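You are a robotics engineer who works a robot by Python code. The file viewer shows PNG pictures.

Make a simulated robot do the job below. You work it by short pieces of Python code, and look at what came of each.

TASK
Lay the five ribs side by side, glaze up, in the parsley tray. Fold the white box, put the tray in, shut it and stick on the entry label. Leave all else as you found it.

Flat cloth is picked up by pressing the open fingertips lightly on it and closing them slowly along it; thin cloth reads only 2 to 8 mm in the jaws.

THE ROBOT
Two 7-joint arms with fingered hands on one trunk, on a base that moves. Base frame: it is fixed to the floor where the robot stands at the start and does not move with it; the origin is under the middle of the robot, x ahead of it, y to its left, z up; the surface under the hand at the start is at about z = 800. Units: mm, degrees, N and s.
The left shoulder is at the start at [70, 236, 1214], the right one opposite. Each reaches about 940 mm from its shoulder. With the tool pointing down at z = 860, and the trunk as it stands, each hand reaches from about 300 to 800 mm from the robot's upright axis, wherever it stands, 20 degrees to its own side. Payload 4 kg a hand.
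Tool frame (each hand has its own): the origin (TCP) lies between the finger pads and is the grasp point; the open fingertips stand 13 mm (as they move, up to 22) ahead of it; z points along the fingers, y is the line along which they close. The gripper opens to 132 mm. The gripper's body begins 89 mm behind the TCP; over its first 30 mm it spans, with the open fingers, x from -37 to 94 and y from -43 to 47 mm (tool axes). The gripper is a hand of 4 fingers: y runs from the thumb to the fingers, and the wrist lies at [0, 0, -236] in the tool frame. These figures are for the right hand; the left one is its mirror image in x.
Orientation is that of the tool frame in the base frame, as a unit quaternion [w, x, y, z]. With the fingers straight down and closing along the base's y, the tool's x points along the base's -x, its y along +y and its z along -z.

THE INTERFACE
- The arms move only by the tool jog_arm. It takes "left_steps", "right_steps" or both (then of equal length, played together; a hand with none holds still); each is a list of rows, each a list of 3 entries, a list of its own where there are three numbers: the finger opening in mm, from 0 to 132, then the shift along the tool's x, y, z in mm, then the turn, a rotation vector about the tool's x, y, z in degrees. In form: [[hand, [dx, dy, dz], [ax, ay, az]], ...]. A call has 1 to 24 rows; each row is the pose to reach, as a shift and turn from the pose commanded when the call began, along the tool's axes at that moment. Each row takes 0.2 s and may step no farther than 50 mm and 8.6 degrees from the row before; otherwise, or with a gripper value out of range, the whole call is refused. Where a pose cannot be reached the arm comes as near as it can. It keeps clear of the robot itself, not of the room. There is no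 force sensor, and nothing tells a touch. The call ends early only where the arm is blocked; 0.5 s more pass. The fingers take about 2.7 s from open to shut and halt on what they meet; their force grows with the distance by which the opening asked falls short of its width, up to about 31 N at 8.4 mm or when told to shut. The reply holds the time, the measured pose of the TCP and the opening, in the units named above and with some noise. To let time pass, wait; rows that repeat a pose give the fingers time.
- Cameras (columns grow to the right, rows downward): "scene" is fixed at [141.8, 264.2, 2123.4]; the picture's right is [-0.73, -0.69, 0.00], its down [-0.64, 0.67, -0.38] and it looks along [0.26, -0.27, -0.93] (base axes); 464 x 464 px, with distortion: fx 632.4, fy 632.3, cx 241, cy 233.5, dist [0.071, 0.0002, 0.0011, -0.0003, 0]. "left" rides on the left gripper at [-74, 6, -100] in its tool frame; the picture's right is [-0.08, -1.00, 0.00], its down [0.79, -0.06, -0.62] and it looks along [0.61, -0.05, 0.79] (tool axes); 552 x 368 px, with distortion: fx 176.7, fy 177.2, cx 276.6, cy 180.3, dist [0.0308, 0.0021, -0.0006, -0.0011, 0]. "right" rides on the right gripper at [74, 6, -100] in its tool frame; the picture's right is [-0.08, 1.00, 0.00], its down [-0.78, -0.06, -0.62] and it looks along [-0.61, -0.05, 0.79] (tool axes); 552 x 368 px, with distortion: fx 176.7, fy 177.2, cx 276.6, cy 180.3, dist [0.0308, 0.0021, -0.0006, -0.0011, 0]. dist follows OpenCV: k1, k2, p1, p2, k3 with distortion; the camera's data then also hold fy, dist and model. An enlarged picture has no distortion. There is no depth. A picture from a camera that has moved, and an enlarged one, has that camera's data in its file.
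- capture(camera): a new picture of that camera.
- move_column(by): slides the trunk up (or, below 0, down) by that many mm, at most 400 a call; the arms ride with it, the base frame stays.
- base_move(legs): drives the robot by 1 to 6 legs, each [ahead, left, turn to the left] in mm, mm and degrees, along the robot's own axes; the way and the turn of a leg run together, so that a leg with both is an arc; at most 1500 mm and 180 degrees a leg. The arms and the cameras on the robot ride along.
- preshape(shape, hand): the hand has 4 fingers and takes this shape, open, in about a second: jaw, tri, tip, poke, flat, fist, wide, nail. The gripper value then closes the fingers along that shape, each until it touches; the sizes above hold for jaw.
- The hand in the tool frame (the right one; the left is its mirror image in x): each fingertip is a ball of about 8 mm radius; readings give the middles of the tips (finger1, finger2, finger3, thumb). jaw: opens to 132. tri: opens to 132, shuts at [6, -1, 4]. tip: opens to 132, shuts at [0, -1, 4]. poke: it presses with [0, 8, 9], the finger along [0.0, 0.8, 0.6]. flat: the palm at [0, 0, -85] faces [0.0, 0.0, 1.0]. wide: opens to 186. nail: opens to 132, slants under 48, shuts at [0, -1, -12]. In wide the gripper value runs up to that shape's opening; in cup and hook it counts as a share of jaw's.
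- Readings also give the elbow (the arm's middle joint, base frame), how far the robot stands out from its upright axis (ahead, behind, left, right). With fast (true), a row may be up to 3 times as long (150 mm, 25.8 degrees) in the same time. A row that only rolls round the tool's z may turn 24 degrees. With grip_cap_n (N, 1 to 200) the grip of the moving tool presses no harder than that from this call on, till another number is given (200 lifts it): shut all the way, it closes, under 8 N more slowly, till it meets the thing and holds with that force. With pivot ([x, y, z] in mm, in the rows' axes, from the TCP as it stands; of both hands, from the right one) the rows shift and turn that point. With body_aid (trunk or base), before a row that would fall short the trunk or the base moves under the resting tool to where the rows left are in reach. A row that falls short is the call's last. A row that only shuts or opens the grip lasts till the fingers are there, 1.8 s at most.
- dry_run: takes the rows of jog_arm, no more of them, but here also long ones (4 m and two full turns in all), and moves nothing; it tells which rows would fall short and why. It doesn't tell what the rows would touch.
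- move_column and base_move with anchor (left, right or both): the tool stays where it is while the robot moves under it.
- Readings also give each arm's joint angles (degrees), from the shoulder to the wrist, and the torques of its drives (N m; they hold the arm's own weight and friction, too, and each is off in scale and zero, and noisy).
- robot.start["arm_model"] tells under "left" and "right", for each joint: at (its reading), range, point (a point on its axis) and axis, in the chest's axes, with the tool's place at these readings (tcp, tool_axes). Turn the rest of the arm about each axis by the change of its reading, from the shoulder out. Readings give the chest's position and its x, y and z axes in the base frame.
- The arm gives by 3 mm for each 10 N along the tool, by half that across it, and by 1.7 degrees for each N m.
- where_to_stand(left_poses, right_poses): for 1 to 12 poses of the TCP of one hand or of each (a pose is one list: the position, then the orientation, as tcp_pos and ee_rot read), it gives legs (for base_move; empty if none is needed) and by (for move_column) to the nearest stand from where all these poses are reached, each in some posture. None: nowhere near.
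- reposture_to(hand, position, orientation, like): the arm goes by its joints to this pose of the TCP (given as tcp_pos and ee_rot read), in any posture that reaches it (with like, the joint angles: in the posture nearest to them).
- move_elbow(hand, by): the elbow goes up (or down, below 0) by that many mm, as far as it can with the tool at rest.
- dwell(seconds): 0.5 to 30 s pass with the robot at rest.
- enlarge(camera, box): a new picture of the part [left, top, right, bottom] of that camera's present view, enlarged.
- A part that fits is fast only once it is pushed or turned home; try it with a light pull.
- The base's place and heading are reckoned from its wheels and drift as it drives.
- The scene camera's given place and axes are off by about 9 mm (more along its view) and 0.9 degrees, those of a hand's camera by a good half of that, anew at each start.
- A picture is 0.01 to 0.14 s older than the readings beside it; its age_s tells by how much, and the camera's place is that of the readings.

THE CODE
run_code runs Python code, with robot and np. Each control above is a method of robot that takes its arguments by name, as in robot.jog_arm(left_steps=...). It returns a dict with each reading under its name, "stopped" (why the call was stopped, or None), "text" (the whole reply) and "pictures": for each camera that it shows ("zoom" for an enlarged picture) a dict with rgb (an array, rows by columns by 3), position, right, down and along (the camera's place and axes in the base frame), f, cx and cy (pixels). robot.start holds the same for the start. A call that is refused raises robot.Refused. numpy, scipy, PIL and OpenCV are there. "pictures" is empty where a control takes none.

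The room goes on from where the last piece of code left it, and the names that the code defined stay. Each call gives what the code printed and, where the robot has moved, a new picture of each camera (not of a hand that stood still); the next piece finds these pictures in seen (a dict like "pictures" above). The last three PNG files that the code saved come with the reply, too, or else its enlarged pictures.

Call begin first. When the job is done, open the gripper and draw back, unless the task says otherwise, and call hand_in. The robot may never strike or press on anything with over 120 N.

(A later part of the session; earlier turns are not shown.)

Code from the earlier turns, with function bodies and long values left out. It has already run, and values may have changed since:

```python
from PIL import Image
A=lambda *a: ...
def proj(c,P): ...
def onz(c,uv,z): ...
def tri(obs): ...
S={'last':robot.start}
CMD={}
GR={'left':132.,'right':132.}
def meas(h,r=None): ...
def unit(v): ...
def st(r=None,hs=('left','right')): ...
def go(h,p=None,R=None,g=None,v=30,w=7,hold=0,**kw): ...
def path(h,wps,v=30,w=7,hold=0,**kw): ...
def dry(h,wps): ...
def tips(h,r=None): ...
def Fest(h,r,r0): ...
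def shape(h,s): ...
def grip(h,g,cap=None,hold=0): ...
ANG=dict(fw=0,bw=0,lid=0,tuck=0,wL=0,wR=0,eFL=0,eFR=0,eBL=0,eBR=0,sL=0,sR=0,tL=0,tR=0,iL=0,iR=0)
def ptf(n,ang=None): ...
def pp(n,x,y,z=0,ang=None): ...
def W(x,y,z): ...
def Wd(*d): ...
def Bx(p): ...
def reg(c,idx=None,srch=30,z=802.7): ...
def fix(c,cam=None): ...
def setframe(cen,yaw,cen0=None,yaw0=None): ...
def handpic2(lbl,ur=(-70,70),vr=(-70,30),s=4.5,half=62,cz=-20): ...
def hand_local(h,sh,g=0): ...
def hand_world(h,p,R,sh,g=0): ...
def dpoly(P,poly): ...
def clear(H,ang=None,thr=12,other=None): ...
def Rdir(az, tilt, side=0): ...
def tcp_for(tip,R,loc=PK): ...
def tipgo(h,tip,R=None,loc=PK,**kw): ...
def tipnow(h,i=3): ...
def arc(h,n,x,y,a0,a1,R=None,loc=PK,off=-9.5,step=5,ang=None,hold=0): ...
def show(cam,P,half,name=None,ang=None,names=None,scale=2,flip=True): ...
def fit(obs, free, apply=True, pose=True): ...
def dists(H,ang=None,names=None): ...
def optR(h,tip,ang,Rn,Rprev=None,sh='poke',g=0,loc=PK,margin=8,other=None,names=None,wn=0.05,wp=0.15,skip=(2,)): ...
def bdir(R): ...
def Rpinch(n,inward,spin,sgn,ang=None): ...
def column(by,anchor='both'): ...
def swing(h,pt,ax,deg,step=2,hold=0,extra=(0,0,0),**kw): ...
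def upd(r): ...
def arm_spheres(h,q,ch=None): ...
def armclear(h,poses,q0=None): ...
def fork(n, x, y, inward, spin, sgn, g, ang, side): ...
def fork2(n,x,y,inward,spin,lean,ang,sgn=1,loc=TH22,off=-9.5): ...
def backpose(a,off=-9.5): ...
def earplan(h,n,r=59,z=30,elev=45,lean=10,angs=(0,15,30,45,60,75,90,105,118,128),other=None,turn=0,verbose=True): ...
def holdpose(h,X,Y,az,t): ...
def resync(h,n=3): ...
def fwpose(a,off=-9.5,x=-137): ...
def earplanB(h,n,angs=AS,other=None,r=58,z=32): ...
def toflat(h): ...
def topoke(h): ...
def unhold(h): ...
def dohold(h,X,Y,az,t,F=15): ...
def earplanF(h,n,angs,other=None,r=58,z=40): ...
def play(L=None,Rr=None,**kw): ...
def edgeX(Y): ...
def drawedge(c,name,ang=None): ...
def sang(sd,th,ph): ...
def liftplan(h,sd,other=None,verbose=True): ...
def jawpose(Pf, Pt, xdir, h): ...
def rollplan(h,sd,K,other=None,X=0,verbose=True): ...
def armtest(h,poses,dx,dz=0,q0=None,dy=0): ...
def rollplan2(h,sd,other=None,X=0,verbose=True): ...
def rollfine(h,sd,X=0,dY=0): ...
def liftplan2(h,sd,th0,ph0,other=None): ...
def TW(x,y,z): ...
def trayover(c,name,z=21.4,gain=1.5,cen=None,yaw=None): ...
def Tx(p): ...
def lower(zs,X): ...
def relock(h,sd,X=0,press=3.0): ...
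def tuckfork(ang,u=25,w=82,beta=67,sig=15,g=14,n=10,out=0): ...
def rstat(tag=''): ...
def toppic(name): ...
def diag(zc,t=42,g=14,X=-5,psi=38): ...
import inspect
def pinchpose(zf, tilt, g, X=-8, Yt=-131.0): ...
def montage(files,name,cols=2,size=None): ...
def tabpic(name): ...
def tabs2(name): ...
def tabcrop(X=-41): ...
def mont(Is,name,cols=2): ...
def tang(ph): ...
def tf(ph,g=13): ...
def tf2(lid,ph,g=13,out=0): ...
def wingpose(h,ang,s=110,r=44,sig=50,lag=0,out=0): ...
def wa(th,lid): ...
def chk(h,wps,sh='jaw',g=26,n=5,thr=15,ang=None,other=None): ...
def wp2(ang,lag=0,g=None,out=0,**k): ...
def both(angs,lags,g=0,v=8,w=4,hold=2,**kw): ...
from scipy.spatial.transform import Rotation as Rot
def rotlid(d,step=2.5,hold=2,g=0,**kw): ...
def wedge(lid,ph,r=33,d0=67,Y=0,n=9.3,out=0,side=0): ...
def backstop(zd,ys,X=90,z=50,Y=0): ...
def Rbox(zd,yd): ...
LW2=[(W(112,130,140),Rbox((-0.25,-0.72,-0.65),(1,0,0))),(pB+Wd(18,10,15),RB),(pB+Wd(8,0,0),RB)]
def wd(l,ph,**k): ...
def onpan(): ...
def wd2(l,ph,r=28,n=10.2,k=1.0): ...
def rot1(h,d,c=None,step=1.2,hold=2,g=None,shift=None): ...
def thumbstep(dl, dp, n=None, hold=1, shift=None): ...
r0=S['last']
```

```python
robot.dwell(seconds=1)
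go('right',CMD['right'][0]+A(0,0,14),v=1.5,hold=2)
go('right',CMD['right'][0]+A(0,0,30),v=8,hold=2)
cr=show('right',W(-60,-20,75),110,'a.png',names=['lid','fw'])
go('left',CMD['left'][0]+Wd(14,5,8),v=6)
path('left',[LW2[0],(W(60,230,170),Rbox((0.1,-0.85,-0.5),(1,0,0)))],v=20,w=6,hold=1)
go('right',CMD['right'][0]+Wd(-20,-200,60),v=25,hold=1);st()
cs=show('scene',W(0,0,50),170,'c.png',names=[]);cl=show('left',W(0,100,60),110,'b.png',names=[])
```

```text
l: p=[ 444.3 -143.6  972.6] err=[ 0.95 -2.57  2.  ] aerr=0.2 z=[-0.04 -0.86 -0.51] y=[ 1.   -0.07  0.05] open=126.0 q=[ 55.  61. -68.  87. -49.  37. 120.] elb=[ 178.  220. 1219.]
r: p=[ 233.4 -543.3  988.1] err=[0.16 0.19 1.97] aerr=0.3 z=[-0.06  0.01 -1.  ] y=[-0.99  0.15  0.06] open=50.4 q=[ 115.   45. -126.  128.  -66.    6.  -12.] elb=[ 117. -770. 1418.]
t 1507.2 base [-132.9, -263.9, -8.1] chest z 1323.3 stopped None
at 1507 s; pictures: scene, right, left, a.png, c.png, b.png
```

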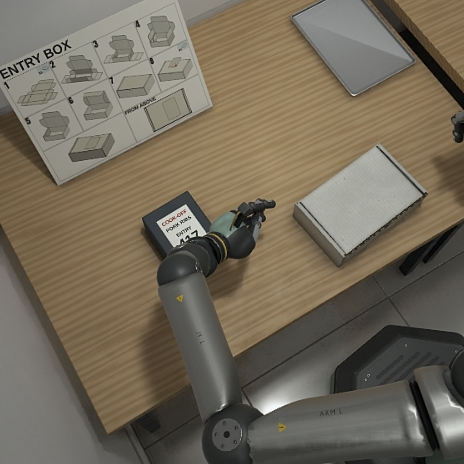

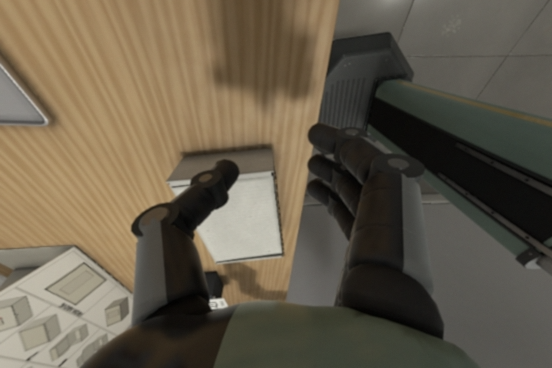

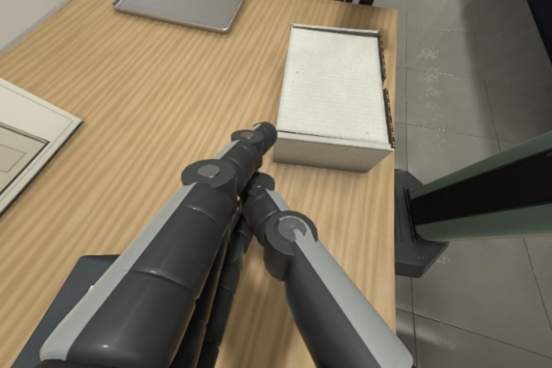

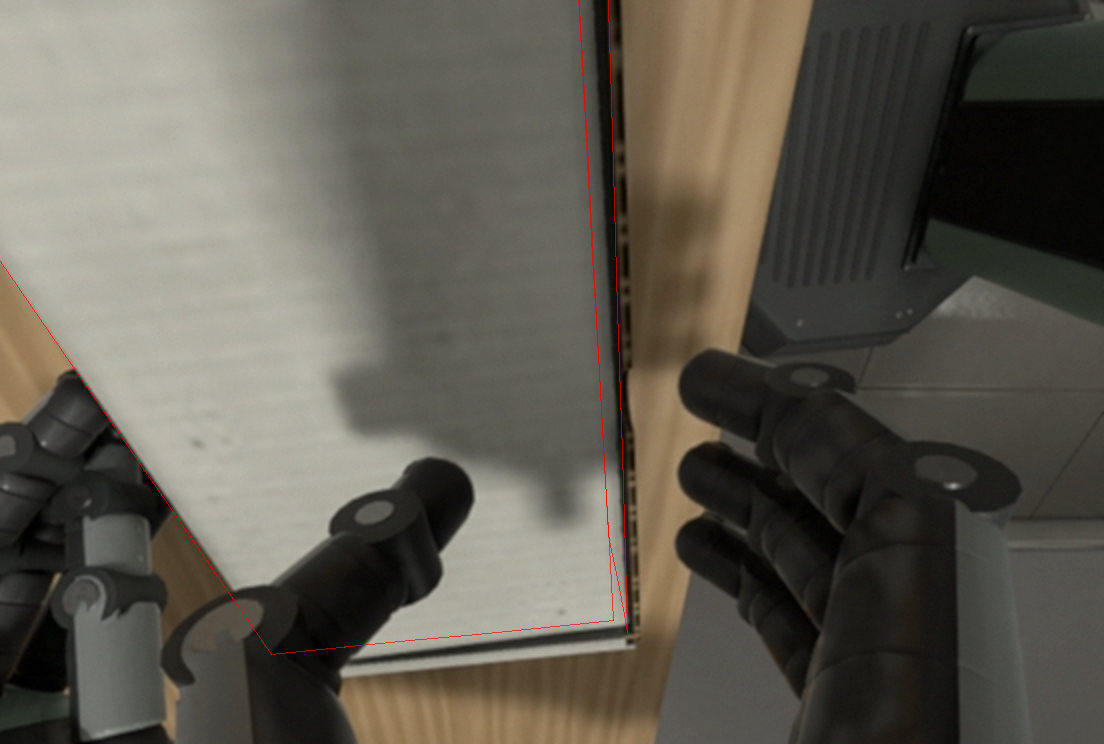

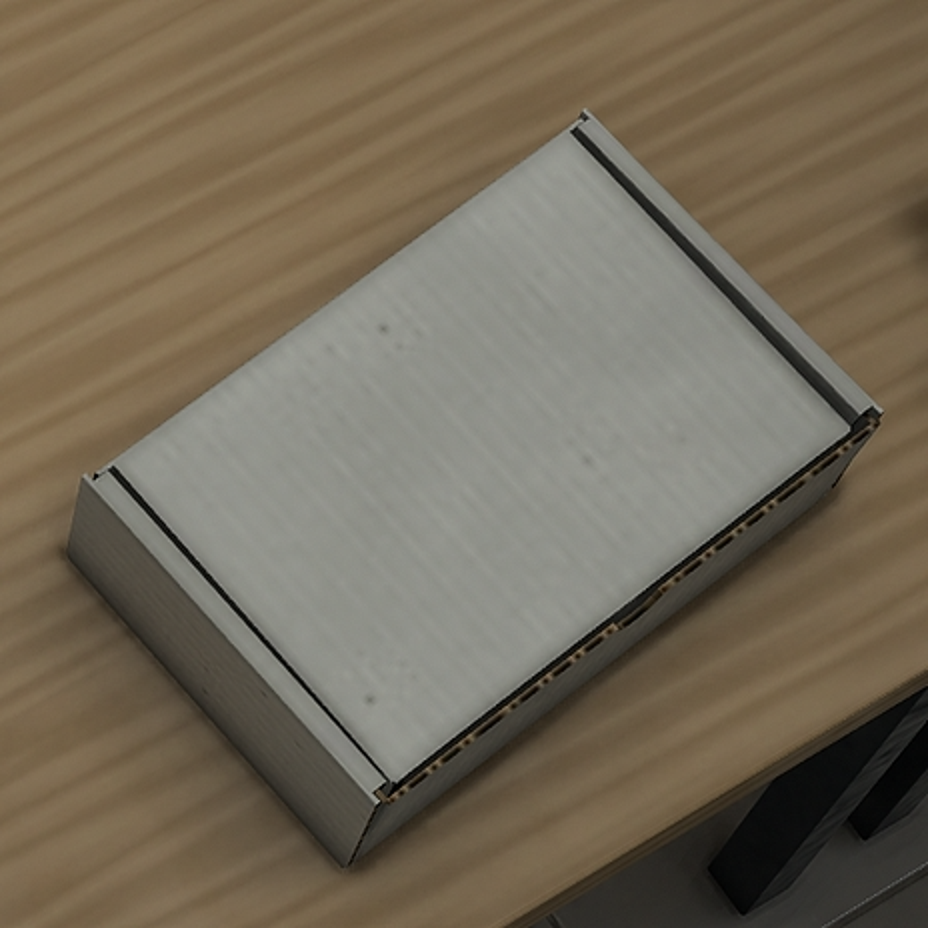

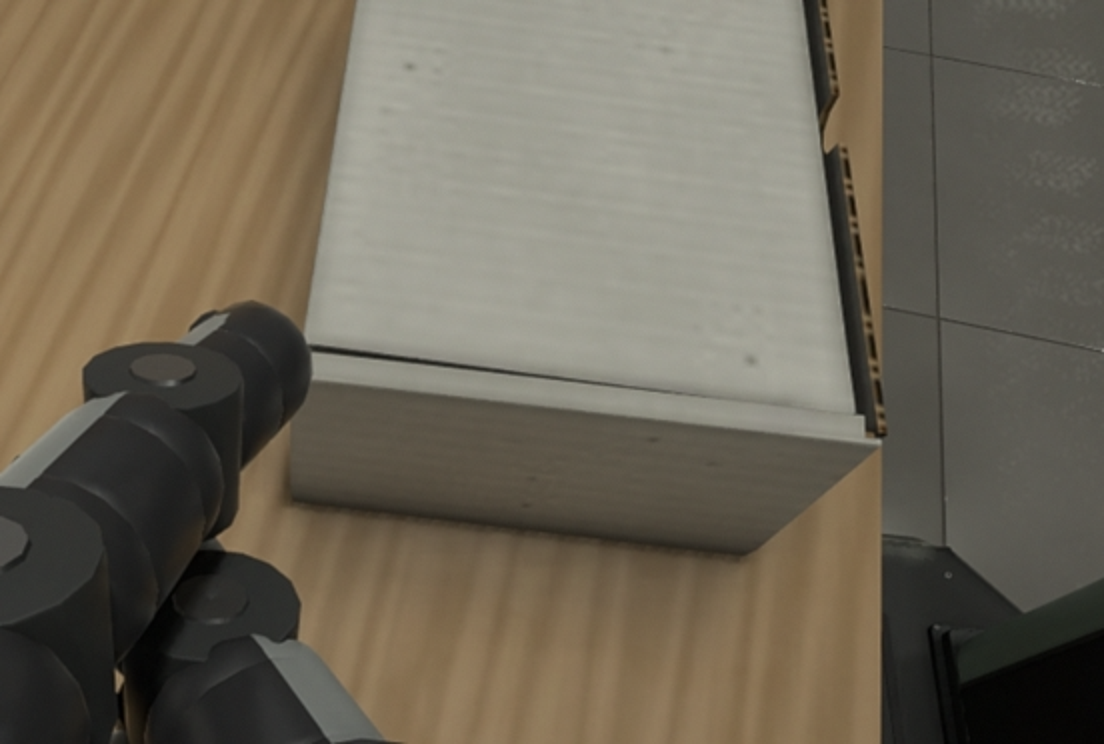

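```python
fit([(cs,'lid',(302,-110.5),(849,429)),(cs,'lid',(302,110.5),(395,783)),(cs,'lid',(150,110.5),(116,466)),(cs,'lid',(150,-110.5),(572,131)),(cs,'fw',(-149.5,-118.5),(876,424)),(cs,'fw',(-149.5,118.5),(388,800)),(cs,'base',(-78.5,121.5),(349,866)),(cs,'base',(78.5,121.5),(69,551)),(cs,'sL',(78.5,193.5),(86,477)),(cs,'sR',(78.5,-193.5),(586,111)),(cs,'sR',(-78.5,-193.5),(882,412))],['fw','bw'])
shape('left','jaw');grip('left',50,cap=200,hold=1)
def Rw(zd,yd):
    zz=unit(A(*zd));y=A(*yd);y=unit(y-zz*(y@zz));return np.c_[np.cross(y,zz),y,zz]
dD=A(np.cos(np.radians(-13)),np.sin(np.radians(-13)),0);lD=A(-dD[1],dD[0],0)
def Rlab(pitch,d=dD):
    a=np.radians(pitch);return Rw(d*np.cos(a)-A(0,0,np.sin(a)),d*np.sin(a)+A(0,0,np.cos(a)))
for pitch in (0,20,35):
    R=Rlab(pitch);print(pitch,armclear('left',[(A(530,-18,872),R)],q0=[20,40,-60,90,0,10,30]),armclear('left',[(W(-45,0,90),Rlab(pitch+10,Wd(1,0,0)))],q0=[20,40,-60,90,0,10,30]))
c=show('scene',A(590,-35,870),110,'a.png',names=[]);cD=c
```

```text
box [ 345.08 -358.96] -8.17 {'fw': np.float64(88.4), 'bw': np.float64(92.3)} res [0.7 0.1 0.7 1.4 1.1 0.3 1.2 1.3 0.6 1.  0.9]
0 ['q=[ -1.  39. -36.  82.  34.  10.  43.] e=0 m=50 skewer=818 table2=708 box/table=17'] ['q=[-16.   1. -58.  98.  58.   2.  -6.] e=0 m=24 skewer=497 table2=343 box/table=138']
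20 ['q=[  3.  52. -42.  97.  21. -17.  51.] e=0 m=47 skewer=815 table2=722 box/table=97'] ['q=[-15.  -3. -57. 109.  64. -24. -21.] e=0 m=20 skewer=485 table2=359 box/table=161']
35 ['q=[ 12.  58. -43. 102.  -1. -31.  66.] e=0 m=42 skewer=811 table2=732 box/table=152'] ['q=[  51.   20. -104.  116.    8.  -96.   94.] e=0 m=19 skewer=469 table2=376 box/table=165']
at 1510 s; pictures: scene, left, a.png
```

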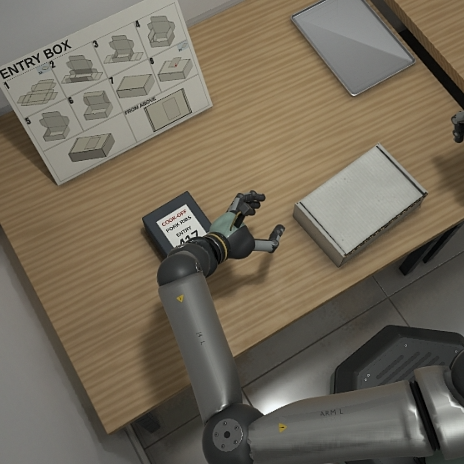

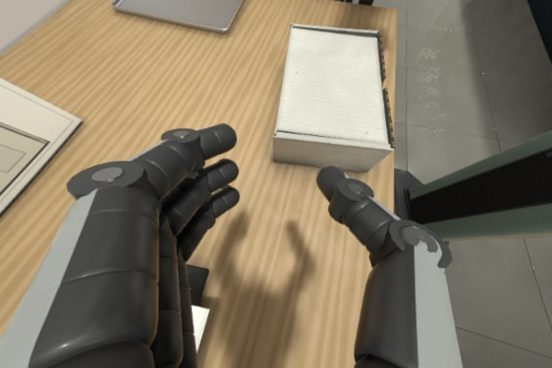

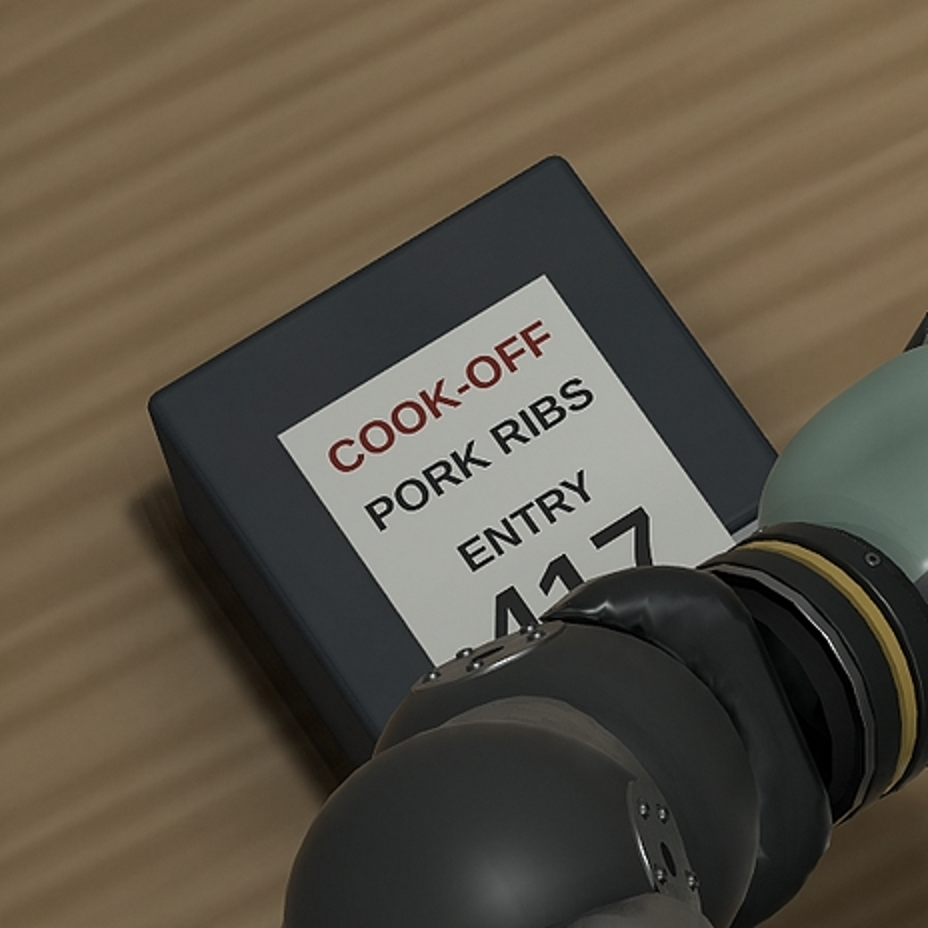

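```python
LW=[(A(450,-60,960),Rw((0.6,-0.6,-0.5),(0.7,0.3,0.6))),(A(465,-5,905),Rlab(15))]
chk('left',LW,g=50,n=4,thr=25);t=dry('left',LW);print(t[:100])
if t.startswith('every'):
    path('left',LW,v=20,w=6,hold=1);st()
    cD=show('scene',A(580,-30,870),110,'a.png',names=[]);cL=show('left',A(570,-28,870),90,'b.png',names=[])
```

```text
l [ 65. 250. 167.] q=[ 49.  67. -66.  96. -38.  27. 122.] e=0 m=46 skewer=818 table2=768 box/table=241 | 
l [ 64. 270. 165.] q=[ 44.  74. -66. 104. -27.  17. 122.] e=0 m=40 skewer=818 table2=768 box/table=242 | 
l [ 63. 291. 162.] q=[ 39.  79. -67. 110. -15.   7. 119.] e=0 m=34 skewer=818 table2=768 box/table=236 | 
l [ 61. 311. 159.] q=[ 34.  81. -70. 115.  -2.  -2. 114.] e=0 m=29 skewer=818 table2=768 box/table=225 | 
l [ 63. 325. 146.] q=[ 30.  81. -72. 116.   8. -11. 102.] e=0 m=28 skewer=818 table2=768 box/table=207 | 
l [ 65. 339. 132.] q=[ 26.  78. -75. 116.  21. -18.  87.] e=0 m=28 skewer=818 table2=755 box/table=185 | 
l [ 67. 353. 118.] q=[ 22.  73. -77. 113.  35. -21.  71.] e=0 m=31 skewer=818 table2=737 box/table=156 | 
l [ 68. 367. 104.] q=[ 19.  67. -79. 107.  49. -20.  57.] e=0 m=35 skewer=818 table2=722 box/table=124 | 
every row is in reach
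left fingertips at the last pose, as now bent (base frame): [[473.0, -31.0, 93
l: p=[464.7  -6.3 907.7] err=[-0.3 -1.3  2.7] aerr=0.4 z=[ 0.94 -0.21 -0.26] y=[ 0.26 -0.06  0.96] open=50.7 q=[ 18.  68. -78. 109.  49. -21.  56.] elb=[  68.  259. 1172.]
r: p=[ 233.  -543.5  988.1] err=[-0.24 -0.01  1.97] aerr=0.3 z=[-0.06  0.01 -1.  ] y=[-0.99  0.15  0.06] open=50.4 q=[ 115.   45. -126.  127.  -66.    7.  -12.] elb=[ 113. -766. 1418.]
t 1514.5 base [-132.9, -263.9, -8.1] chest z 1322.9 stopped None
at 1515 s; pictures: scene, left, a.png, b.png
```

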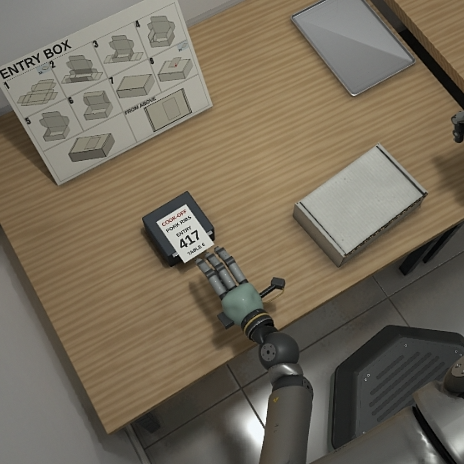

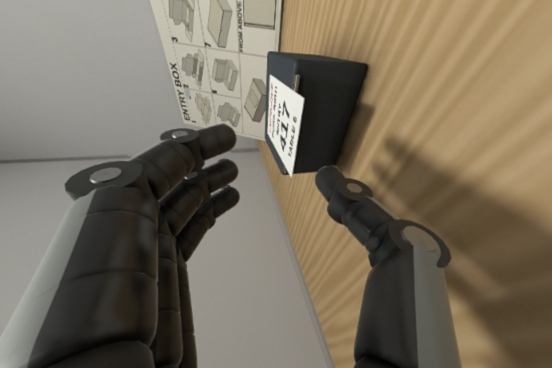

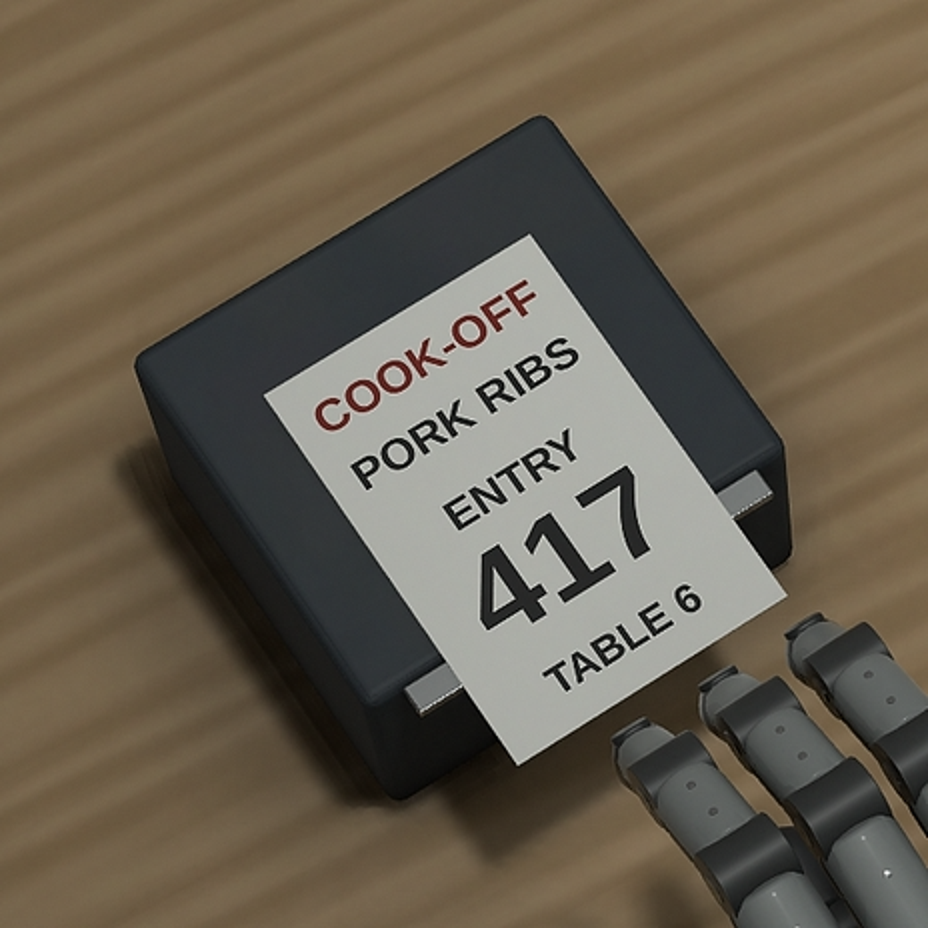

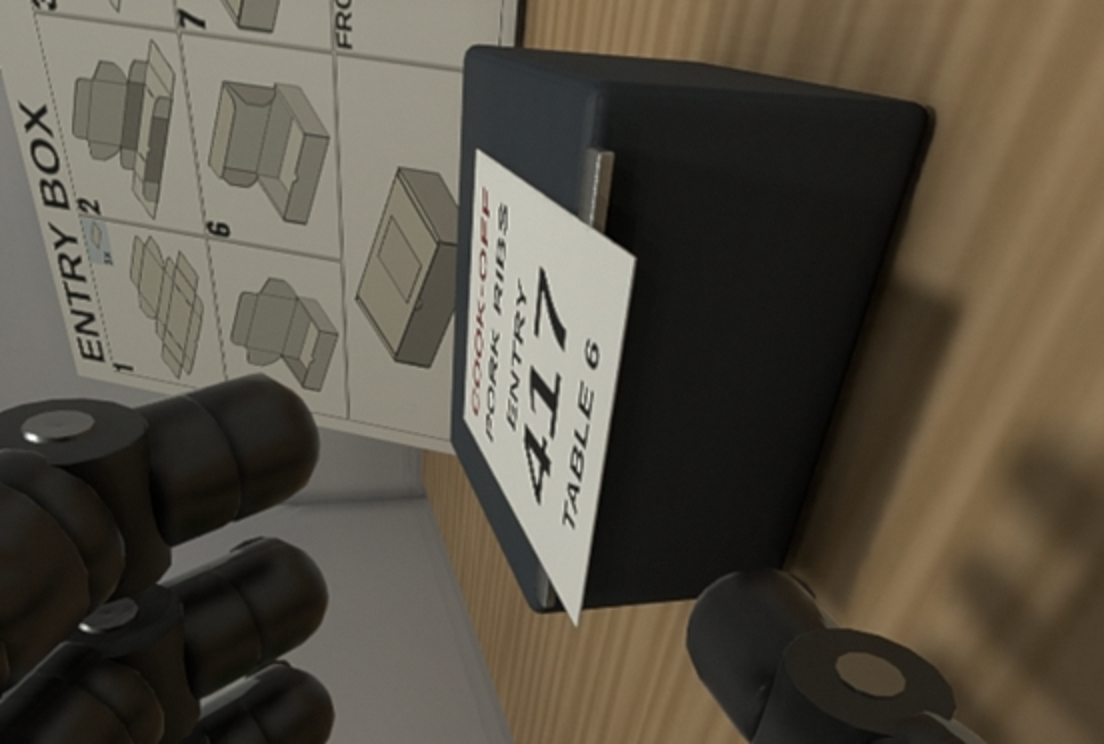

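```python
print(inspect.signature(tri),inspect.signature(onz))
def ray(c,uv):
    d=c['along']+c['right']*(uv[0]-c['cx'])/c['f']+c['down']*(uv[1]-c['cy'])/c['f'];return A(c['position']),unit(d)
def tri2(obs):
    M=np.zeros((3,3));b=np.zeros(3)
    for c,uv in obs:
        o,d=ray(c,uv);Pm=np.eye(3)-np.outer(d,d);M+=Pm;b+=Pm@o
    X=np.linalg.solve(M,b);return X,[round(float(np.linalg.norm(np.cross(X-ray(c,uv)[0],ray(c,uv)[1]))),1) for c,uv in obs]
pts={'farR':((529,234),(476,149)),'farL':((264,394),(463,417)),'nearR':((789,595),(636,258)),'nearL':((518,766),(577,627)),'plateR':((772,492),(605,152))}
LB={}
for k,(a,b) in pts.items():
    X,e=tri2([(cD,a),(cL,b)]);LB[k]=X;print(k,X.round(1),e)
print('len',np.linalg.norm(LB['farR']-LB['nearR']),np.linalg.norm(LB['farL']-LB['nearL']),'wid',np.linalg.norm(LB['farR']-LB['farL']),np.linalg.norm(LB['nearR']-LB['nearL']))
d=(LB['farR']+LB['farL']-LB['nearR']-LB['nearL'])/2;print('yaw',np.degrees(np.arctan2(d[1],d[0])),'slope',d[2])
print('overhang',(LB['plateR']-LB['nearR'])@unit(d))
```

```text
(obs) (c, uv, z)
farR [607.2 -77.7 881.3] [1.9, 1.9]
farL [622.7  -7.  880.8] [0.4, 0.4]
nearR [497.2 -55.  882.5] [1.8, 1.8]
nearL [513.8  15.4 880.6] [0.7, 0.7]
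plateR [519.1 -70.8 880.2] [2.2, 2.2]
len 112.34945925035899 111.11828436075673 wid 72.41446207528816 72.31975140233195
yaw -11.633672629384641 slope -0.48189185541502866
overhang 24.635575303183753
at 1515 s; pictures: none, as the robot has not moved
```

```python
z=robot.enlarge(camera='scene',box=[132,72,209,149]);a=z['pictures']['zoom']['rgb'];Image.fromarray(a).resize((a.shape[1]*2,a.shape[0]*2),Image.BICUBIC).save('a.png');print(a.shape)
z=robot.enlarge(camera='scene',box=[55,110,132,187]);b=z['pictures']['zoom']['rgb'];Image.fromarray(b).resize((b.shape[1]*2,b.shape[0]*2),Image.BICUBIC).save('b.png')
z=robot.enlarge(camera='scene',box=[140,35,210,105]);b=z['pictures']['zoom']['rgb'];Image.fromarray(b).resize((b.shape[1]*2,b.shape[0]*2),Image.BICUBIC).save('c.png')
```

```text
(464, 464, 3)
at 1515 s; pictures: a.png, b.png, c.png
```

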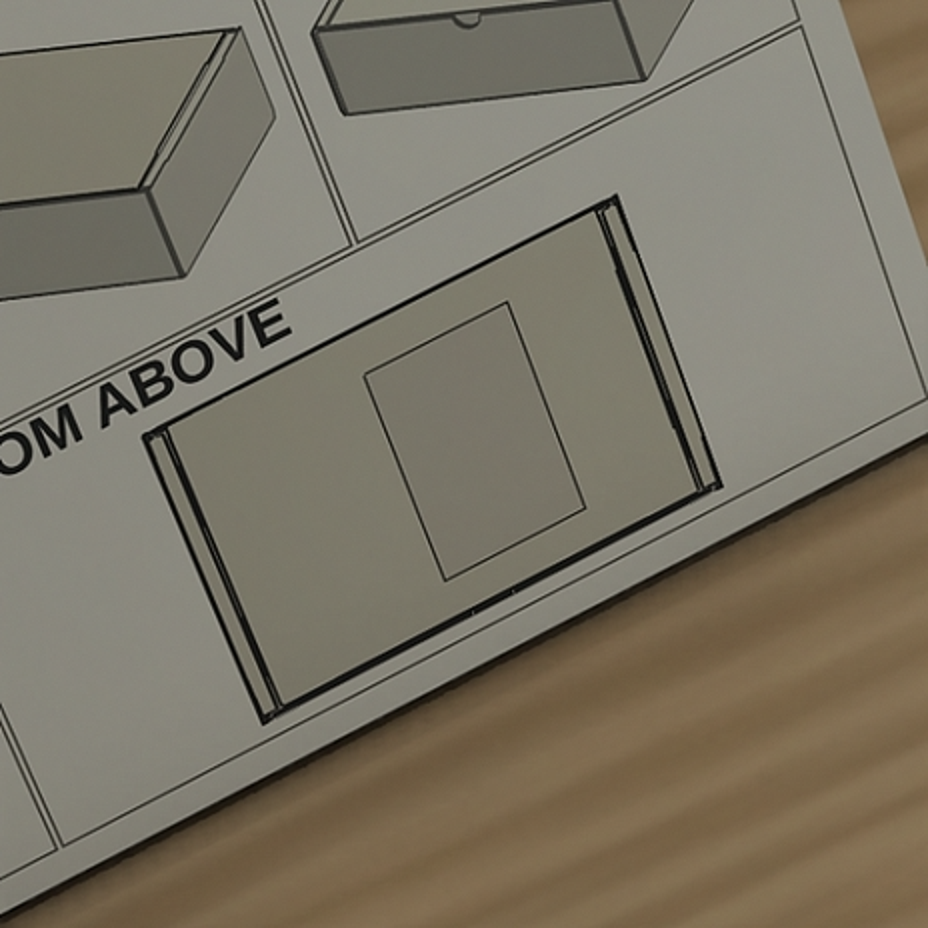

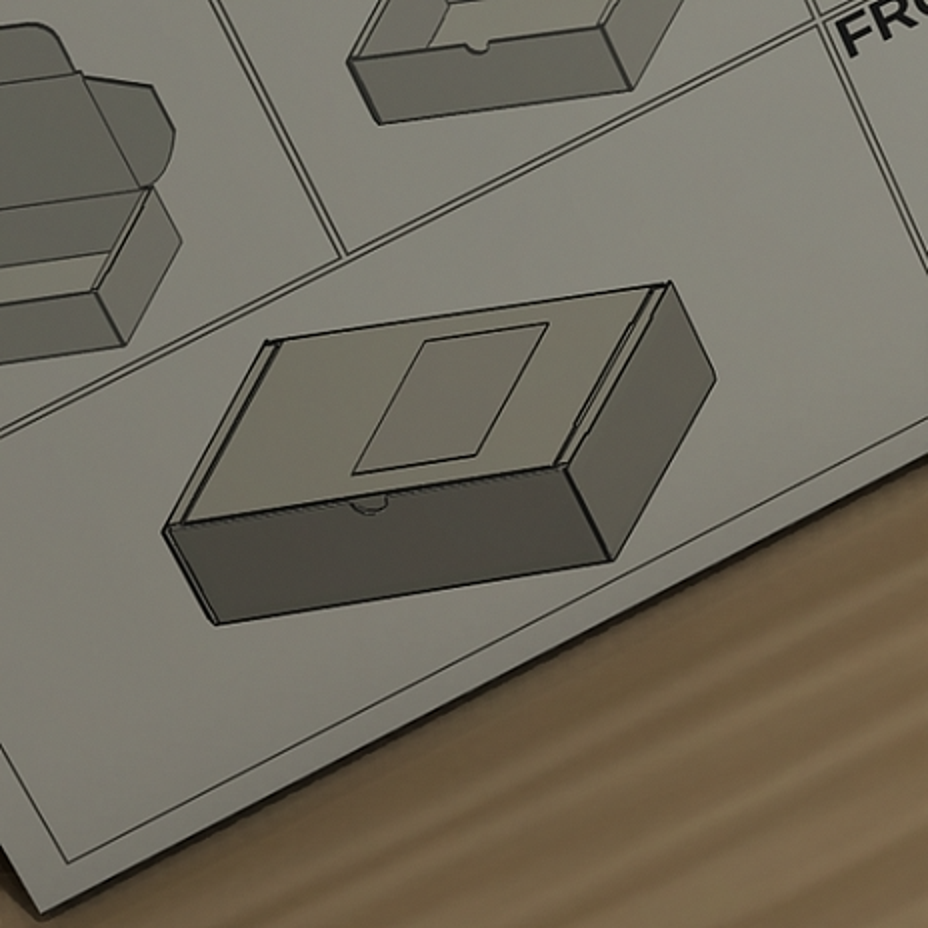

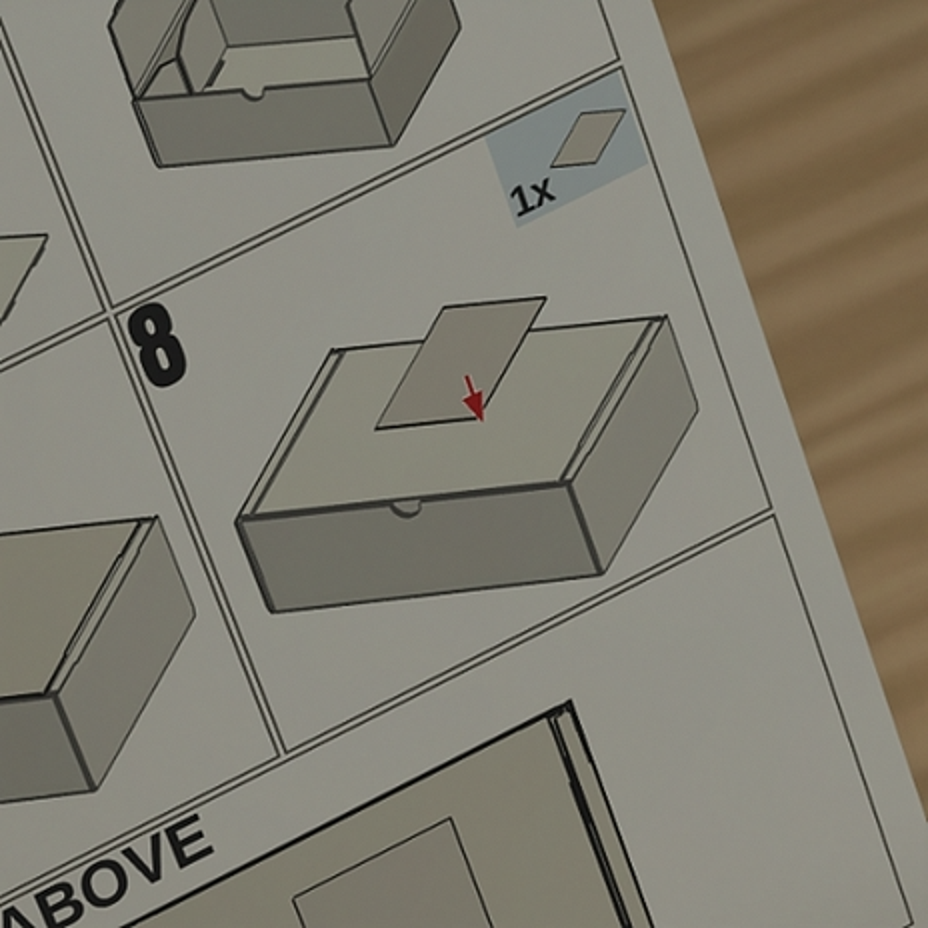

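```python
import cv2
box=np.float32([[79.5,122.5],[79.5,-122.5],[-79.5,-122.5],[-79.5,122.5]])
for nm,q,l in [('top',[(143,436),(617,194),(722,486),(263,724)],[(364,376),(508,302),(585,508),(446,581)]),('iso',[(265,341),(670,282),(567,467),(164,530)],[(425,341),(549,323),(476,456),(352,474)])]:
    Hm=cv2.getPerspectiveTransform(np.float32(q),box);L=cv2.perspectiveTransform(np.float32([l]),Hm)[0];print(nm,L.round(1).tolist(),L.mean(0).round(1))
```

```text
top [[55.900001525878906, 17.799999237060547], [56.099998474121094, -57.099998474121094], [-56.5, -57.099998474121094], [-57.0, 17.100000381469727]] [ -0.4 -19.8]
iso [[58.20000076293945, 18.899999618530273], [58.0, -56.599998474121094], [-55.70000076293945, -56.70000076293945], [-54.599998474121094, 19.299999237060547]] [  1.5 -18.8]
at 1515 s; pictures: none, as the robot has not moved
```

```python
ya=np.radians(-12.0);dD=A(np.cos(ya),np.sin(ya),0)
near=(LB['nearR']+LB['nearL'])/2;near[2]=881.3
Rp=Rlab(8,dD);pin=near+dD*11;pP=pin-Rp@A(0,-1,4.5)
shape('left','tip');grip('left',24,cap=200,hold=2)
T=tips('left');p,R=meas('left');print(((T-p)@R).round(1))
print(clear(hand_world('left',pP,Rp,'tip',24),thr=25),armclear('left',[(pP,Rp)]));t=dry('left',[(pP-dD*30,Rp),(pP,Rp)]);print(t[:60])
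go('left',pP-dD*32,Rp,v=10,hold=2);E=meas('left')[0]-CMD['left'][0];print(E)
go('left',pP-dD*26-E,Rp,v=5,hold=2);st()
cL=show('left',near,50,'b.png',names=[]);cD=show('scene',near,80,'a.png',names=[])
```

```text
[[-23.   99.7 -10.2]
 [ -0.3  20.7   5.8]
 [ 22.5 103.1 -11.2]
 [  0.1 -22.3   3. ]]
DISP:13 ['q=[ 20.  56. -77.  92.  51. -14.  58.] e=0 m=33 skewer=810 table2=707 box/table=63']
every row is in reach
left fingertips at the last pose, as n
[-0.73 -1.85  2.58]
l: p=[486.8 -15.5 882.3] err=[-0.53 -1.55  1.97] aerr=0.6 z=[ 0.97 -0.2  -0.14] y=[ 0.14 -0.04  0.99] open=24.3 q=[ 17.  58. -78.  96.  55. -14.  55.] elb=[  78.  223. 1124.]
r: p=[ 233.  -543.6  988.1] err=[-0.24 -0.11  1.97] aerr=0.3 z=[-0.06  0.01 -1.  ] y=[-0.99  0.15  0.06] open=50.4 q=[ 115.   45. -126.  127.  -66.    7.  -12.] elb=[ 113. -766. 1418.]
t 1520.8 base [-132.9, -263.9, -8.1] chest z 1322.9 stopped None
at 1521 s; pictures: scene, left, b.png, a.png
```

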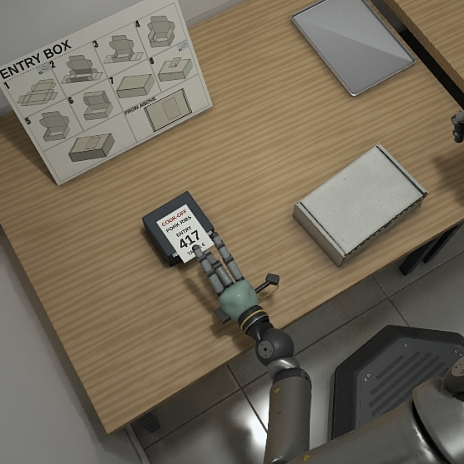

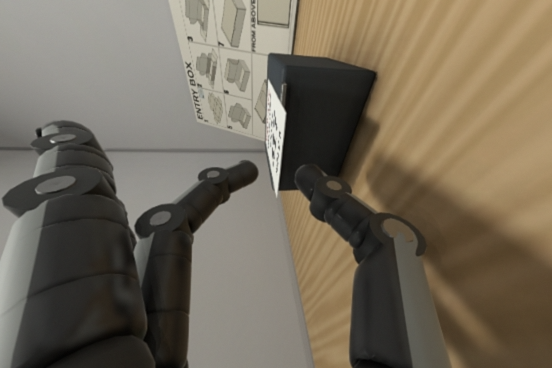

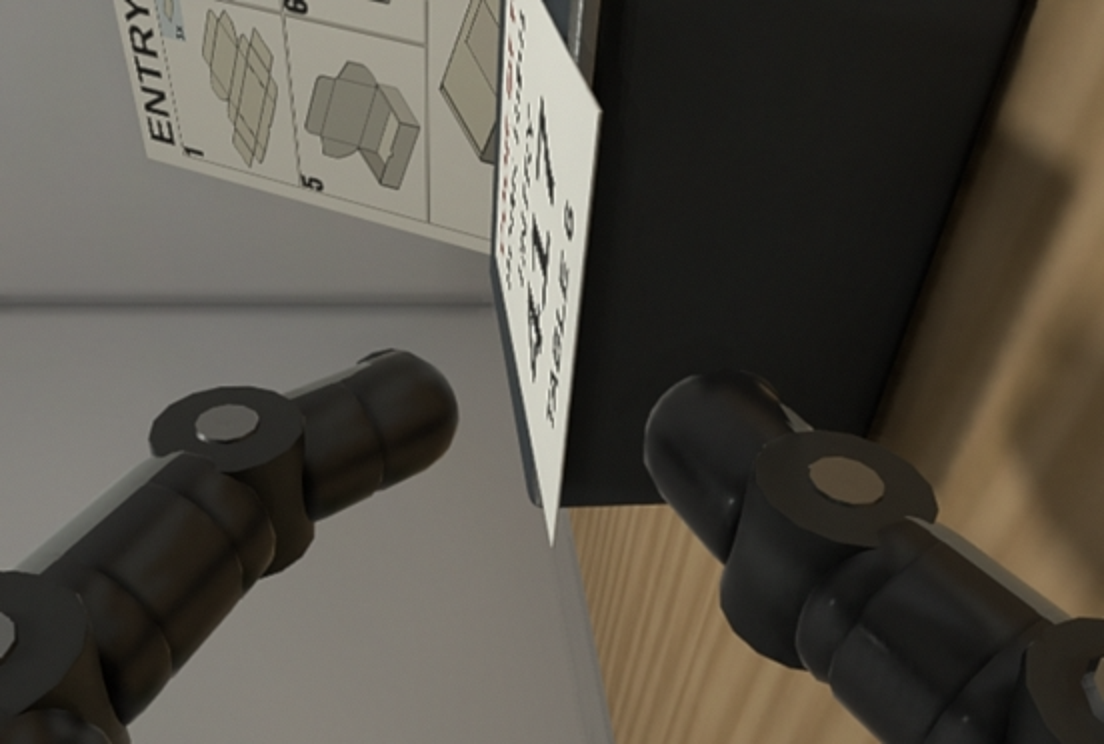

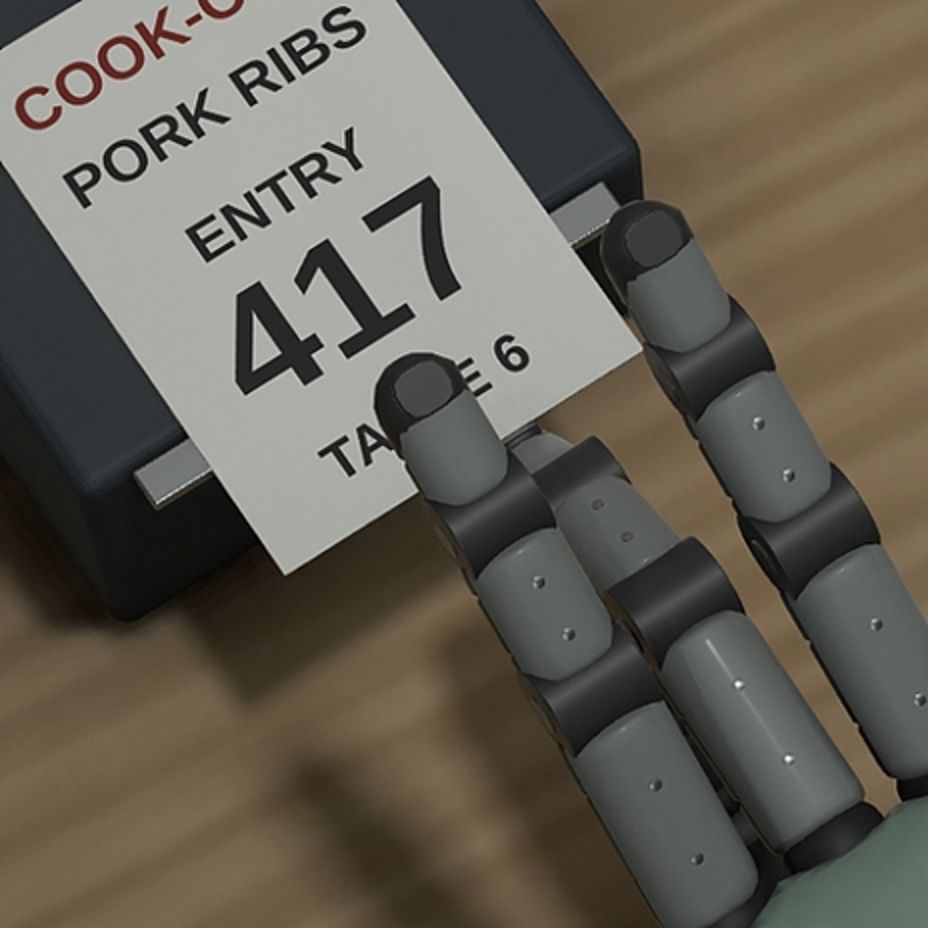

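```python
print(proj(cL,np.array([LB['nearR'],LB['nearL']])).round(0))
go('left',pP-E,Rp,v=5,hold=2);st();print(tips('left')[[1,3]].round(1),pin)
cL=show('left',near,45,'b.png',names=[]);print(proj(cL,np.array([LB['nearR'],LB['nearL'],near,pin])).round(0))
```

```text
[[567.  97.]
 [537. 558.]]
l: p=[513.3 -20.5 883.6] err=[ 0.54 -1.14  3.27] aerr=0.7 z=[ 0.97 -0.2  -0.14] y=[ 0.14 -0.04  0.99] open=24.3 q=[ 19.  56. -76.  93.  52. -14.  56.] elb=[  87.  215. 1119.]
r: p=[ 233.  -543.6  988.1] err=[-0.24 -0.11  1.97] aerr=0.3 z=[-0.06  0.01 -1.  ] y=[-0.99  0.15  0.06] open=50.4 q=[ 115.   45. -126.  127.  -66.    7.  -12.] elb=[ 113. -766. 1418.]
t 1522.5 base [-132.9, -263.9, -8.1] chest z 1322.9 stopped None
[[521.7 -22.7 903.3]
 [513.1 -20.1 861.1]] [516.25 -22.1  881.3 ]
[[584.  90.]
 [530. 552.]
 [553. 373.]
 [539. 317.]]
at 1523 s; pictures: scene, left, b.png
```

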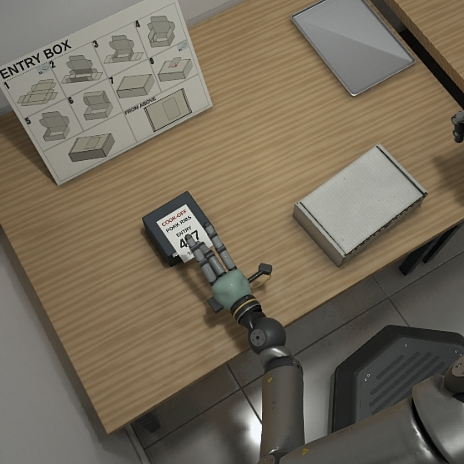

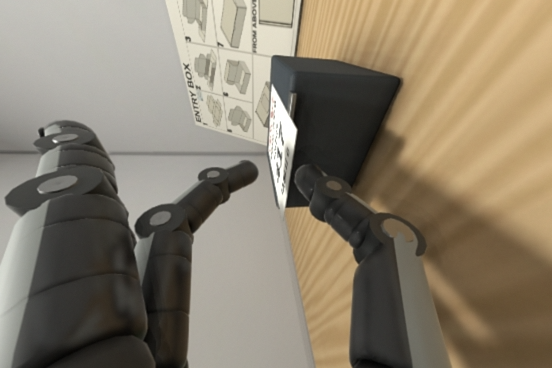

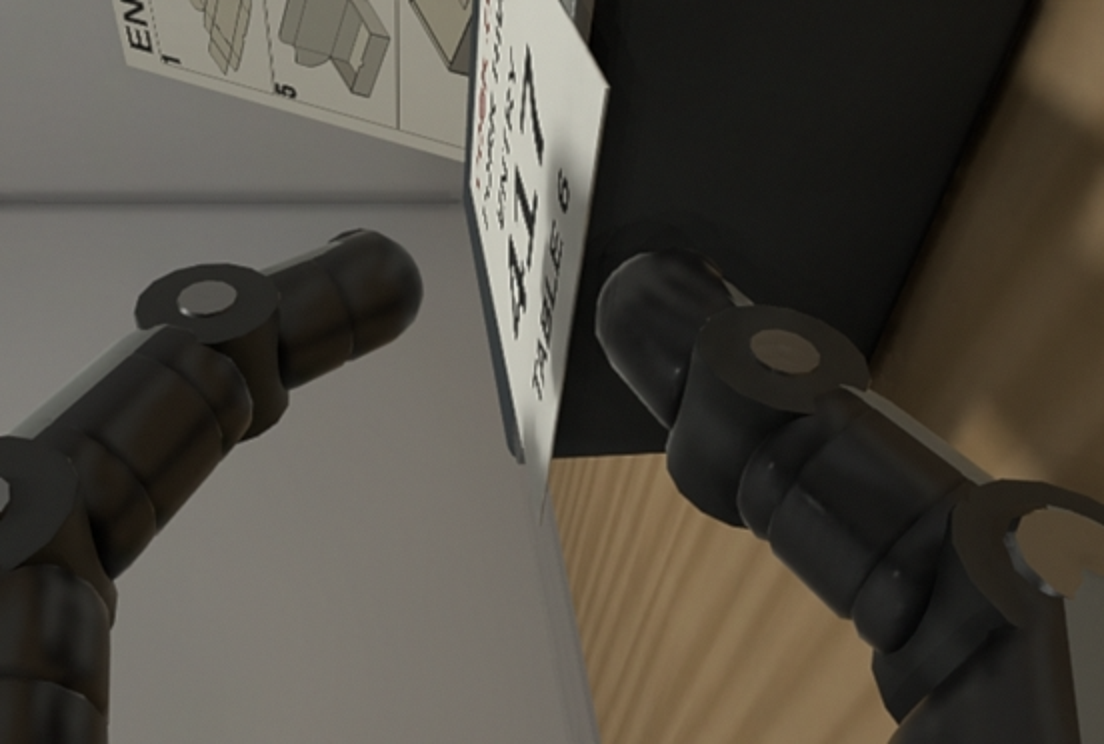

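```python
go('left',CMD['left'][0]+A(0,0,-5),v=3,hold=2)
grip('left',8,hold=2);c1=show('left',near,45,'a.png',names=[])
grip('left',0,cap=14,hold=6);st();print(tips('left')[[1,3]].round(1))
cL=show('left',near+dD*20,60,'b.png',names=[]);cD=show('scene',near+dD*40,100,'c.png',names=[])
```

```text
l: p=[513.2 -21.1 877.5] err=[ 0.44 -1.74  2.17] aerr=0.5 z=[ 0.97 -0.2  -0.14] y=[ 0.14 -0.04  0.99] open=0.0 q=[ 19.  55. -76.  92.  52. -13.  56.] elb=[  86.  214. 1114.]
r: p=[ 233.  -543.6  988. ] err=[-0.24 -0.11  1.87] aerr=0.3 z=[-0.06  0.01 -1.  ] y=[-0.99  0.15  0.06] open=50.4 q=[ 115.   45. -126.  127.  -66.    7.  -12.] elb=[ 113. -766. 1418.]
t 1527.4 base [-132.9, -263.9, -8.1] chest z 1322.9 stopped None
[[517.4 -21.6 882.9]
 [515.3 -21.3 870.1]]
at 1527 s; pictures: scene, left, a.png, b.png, c.png
```

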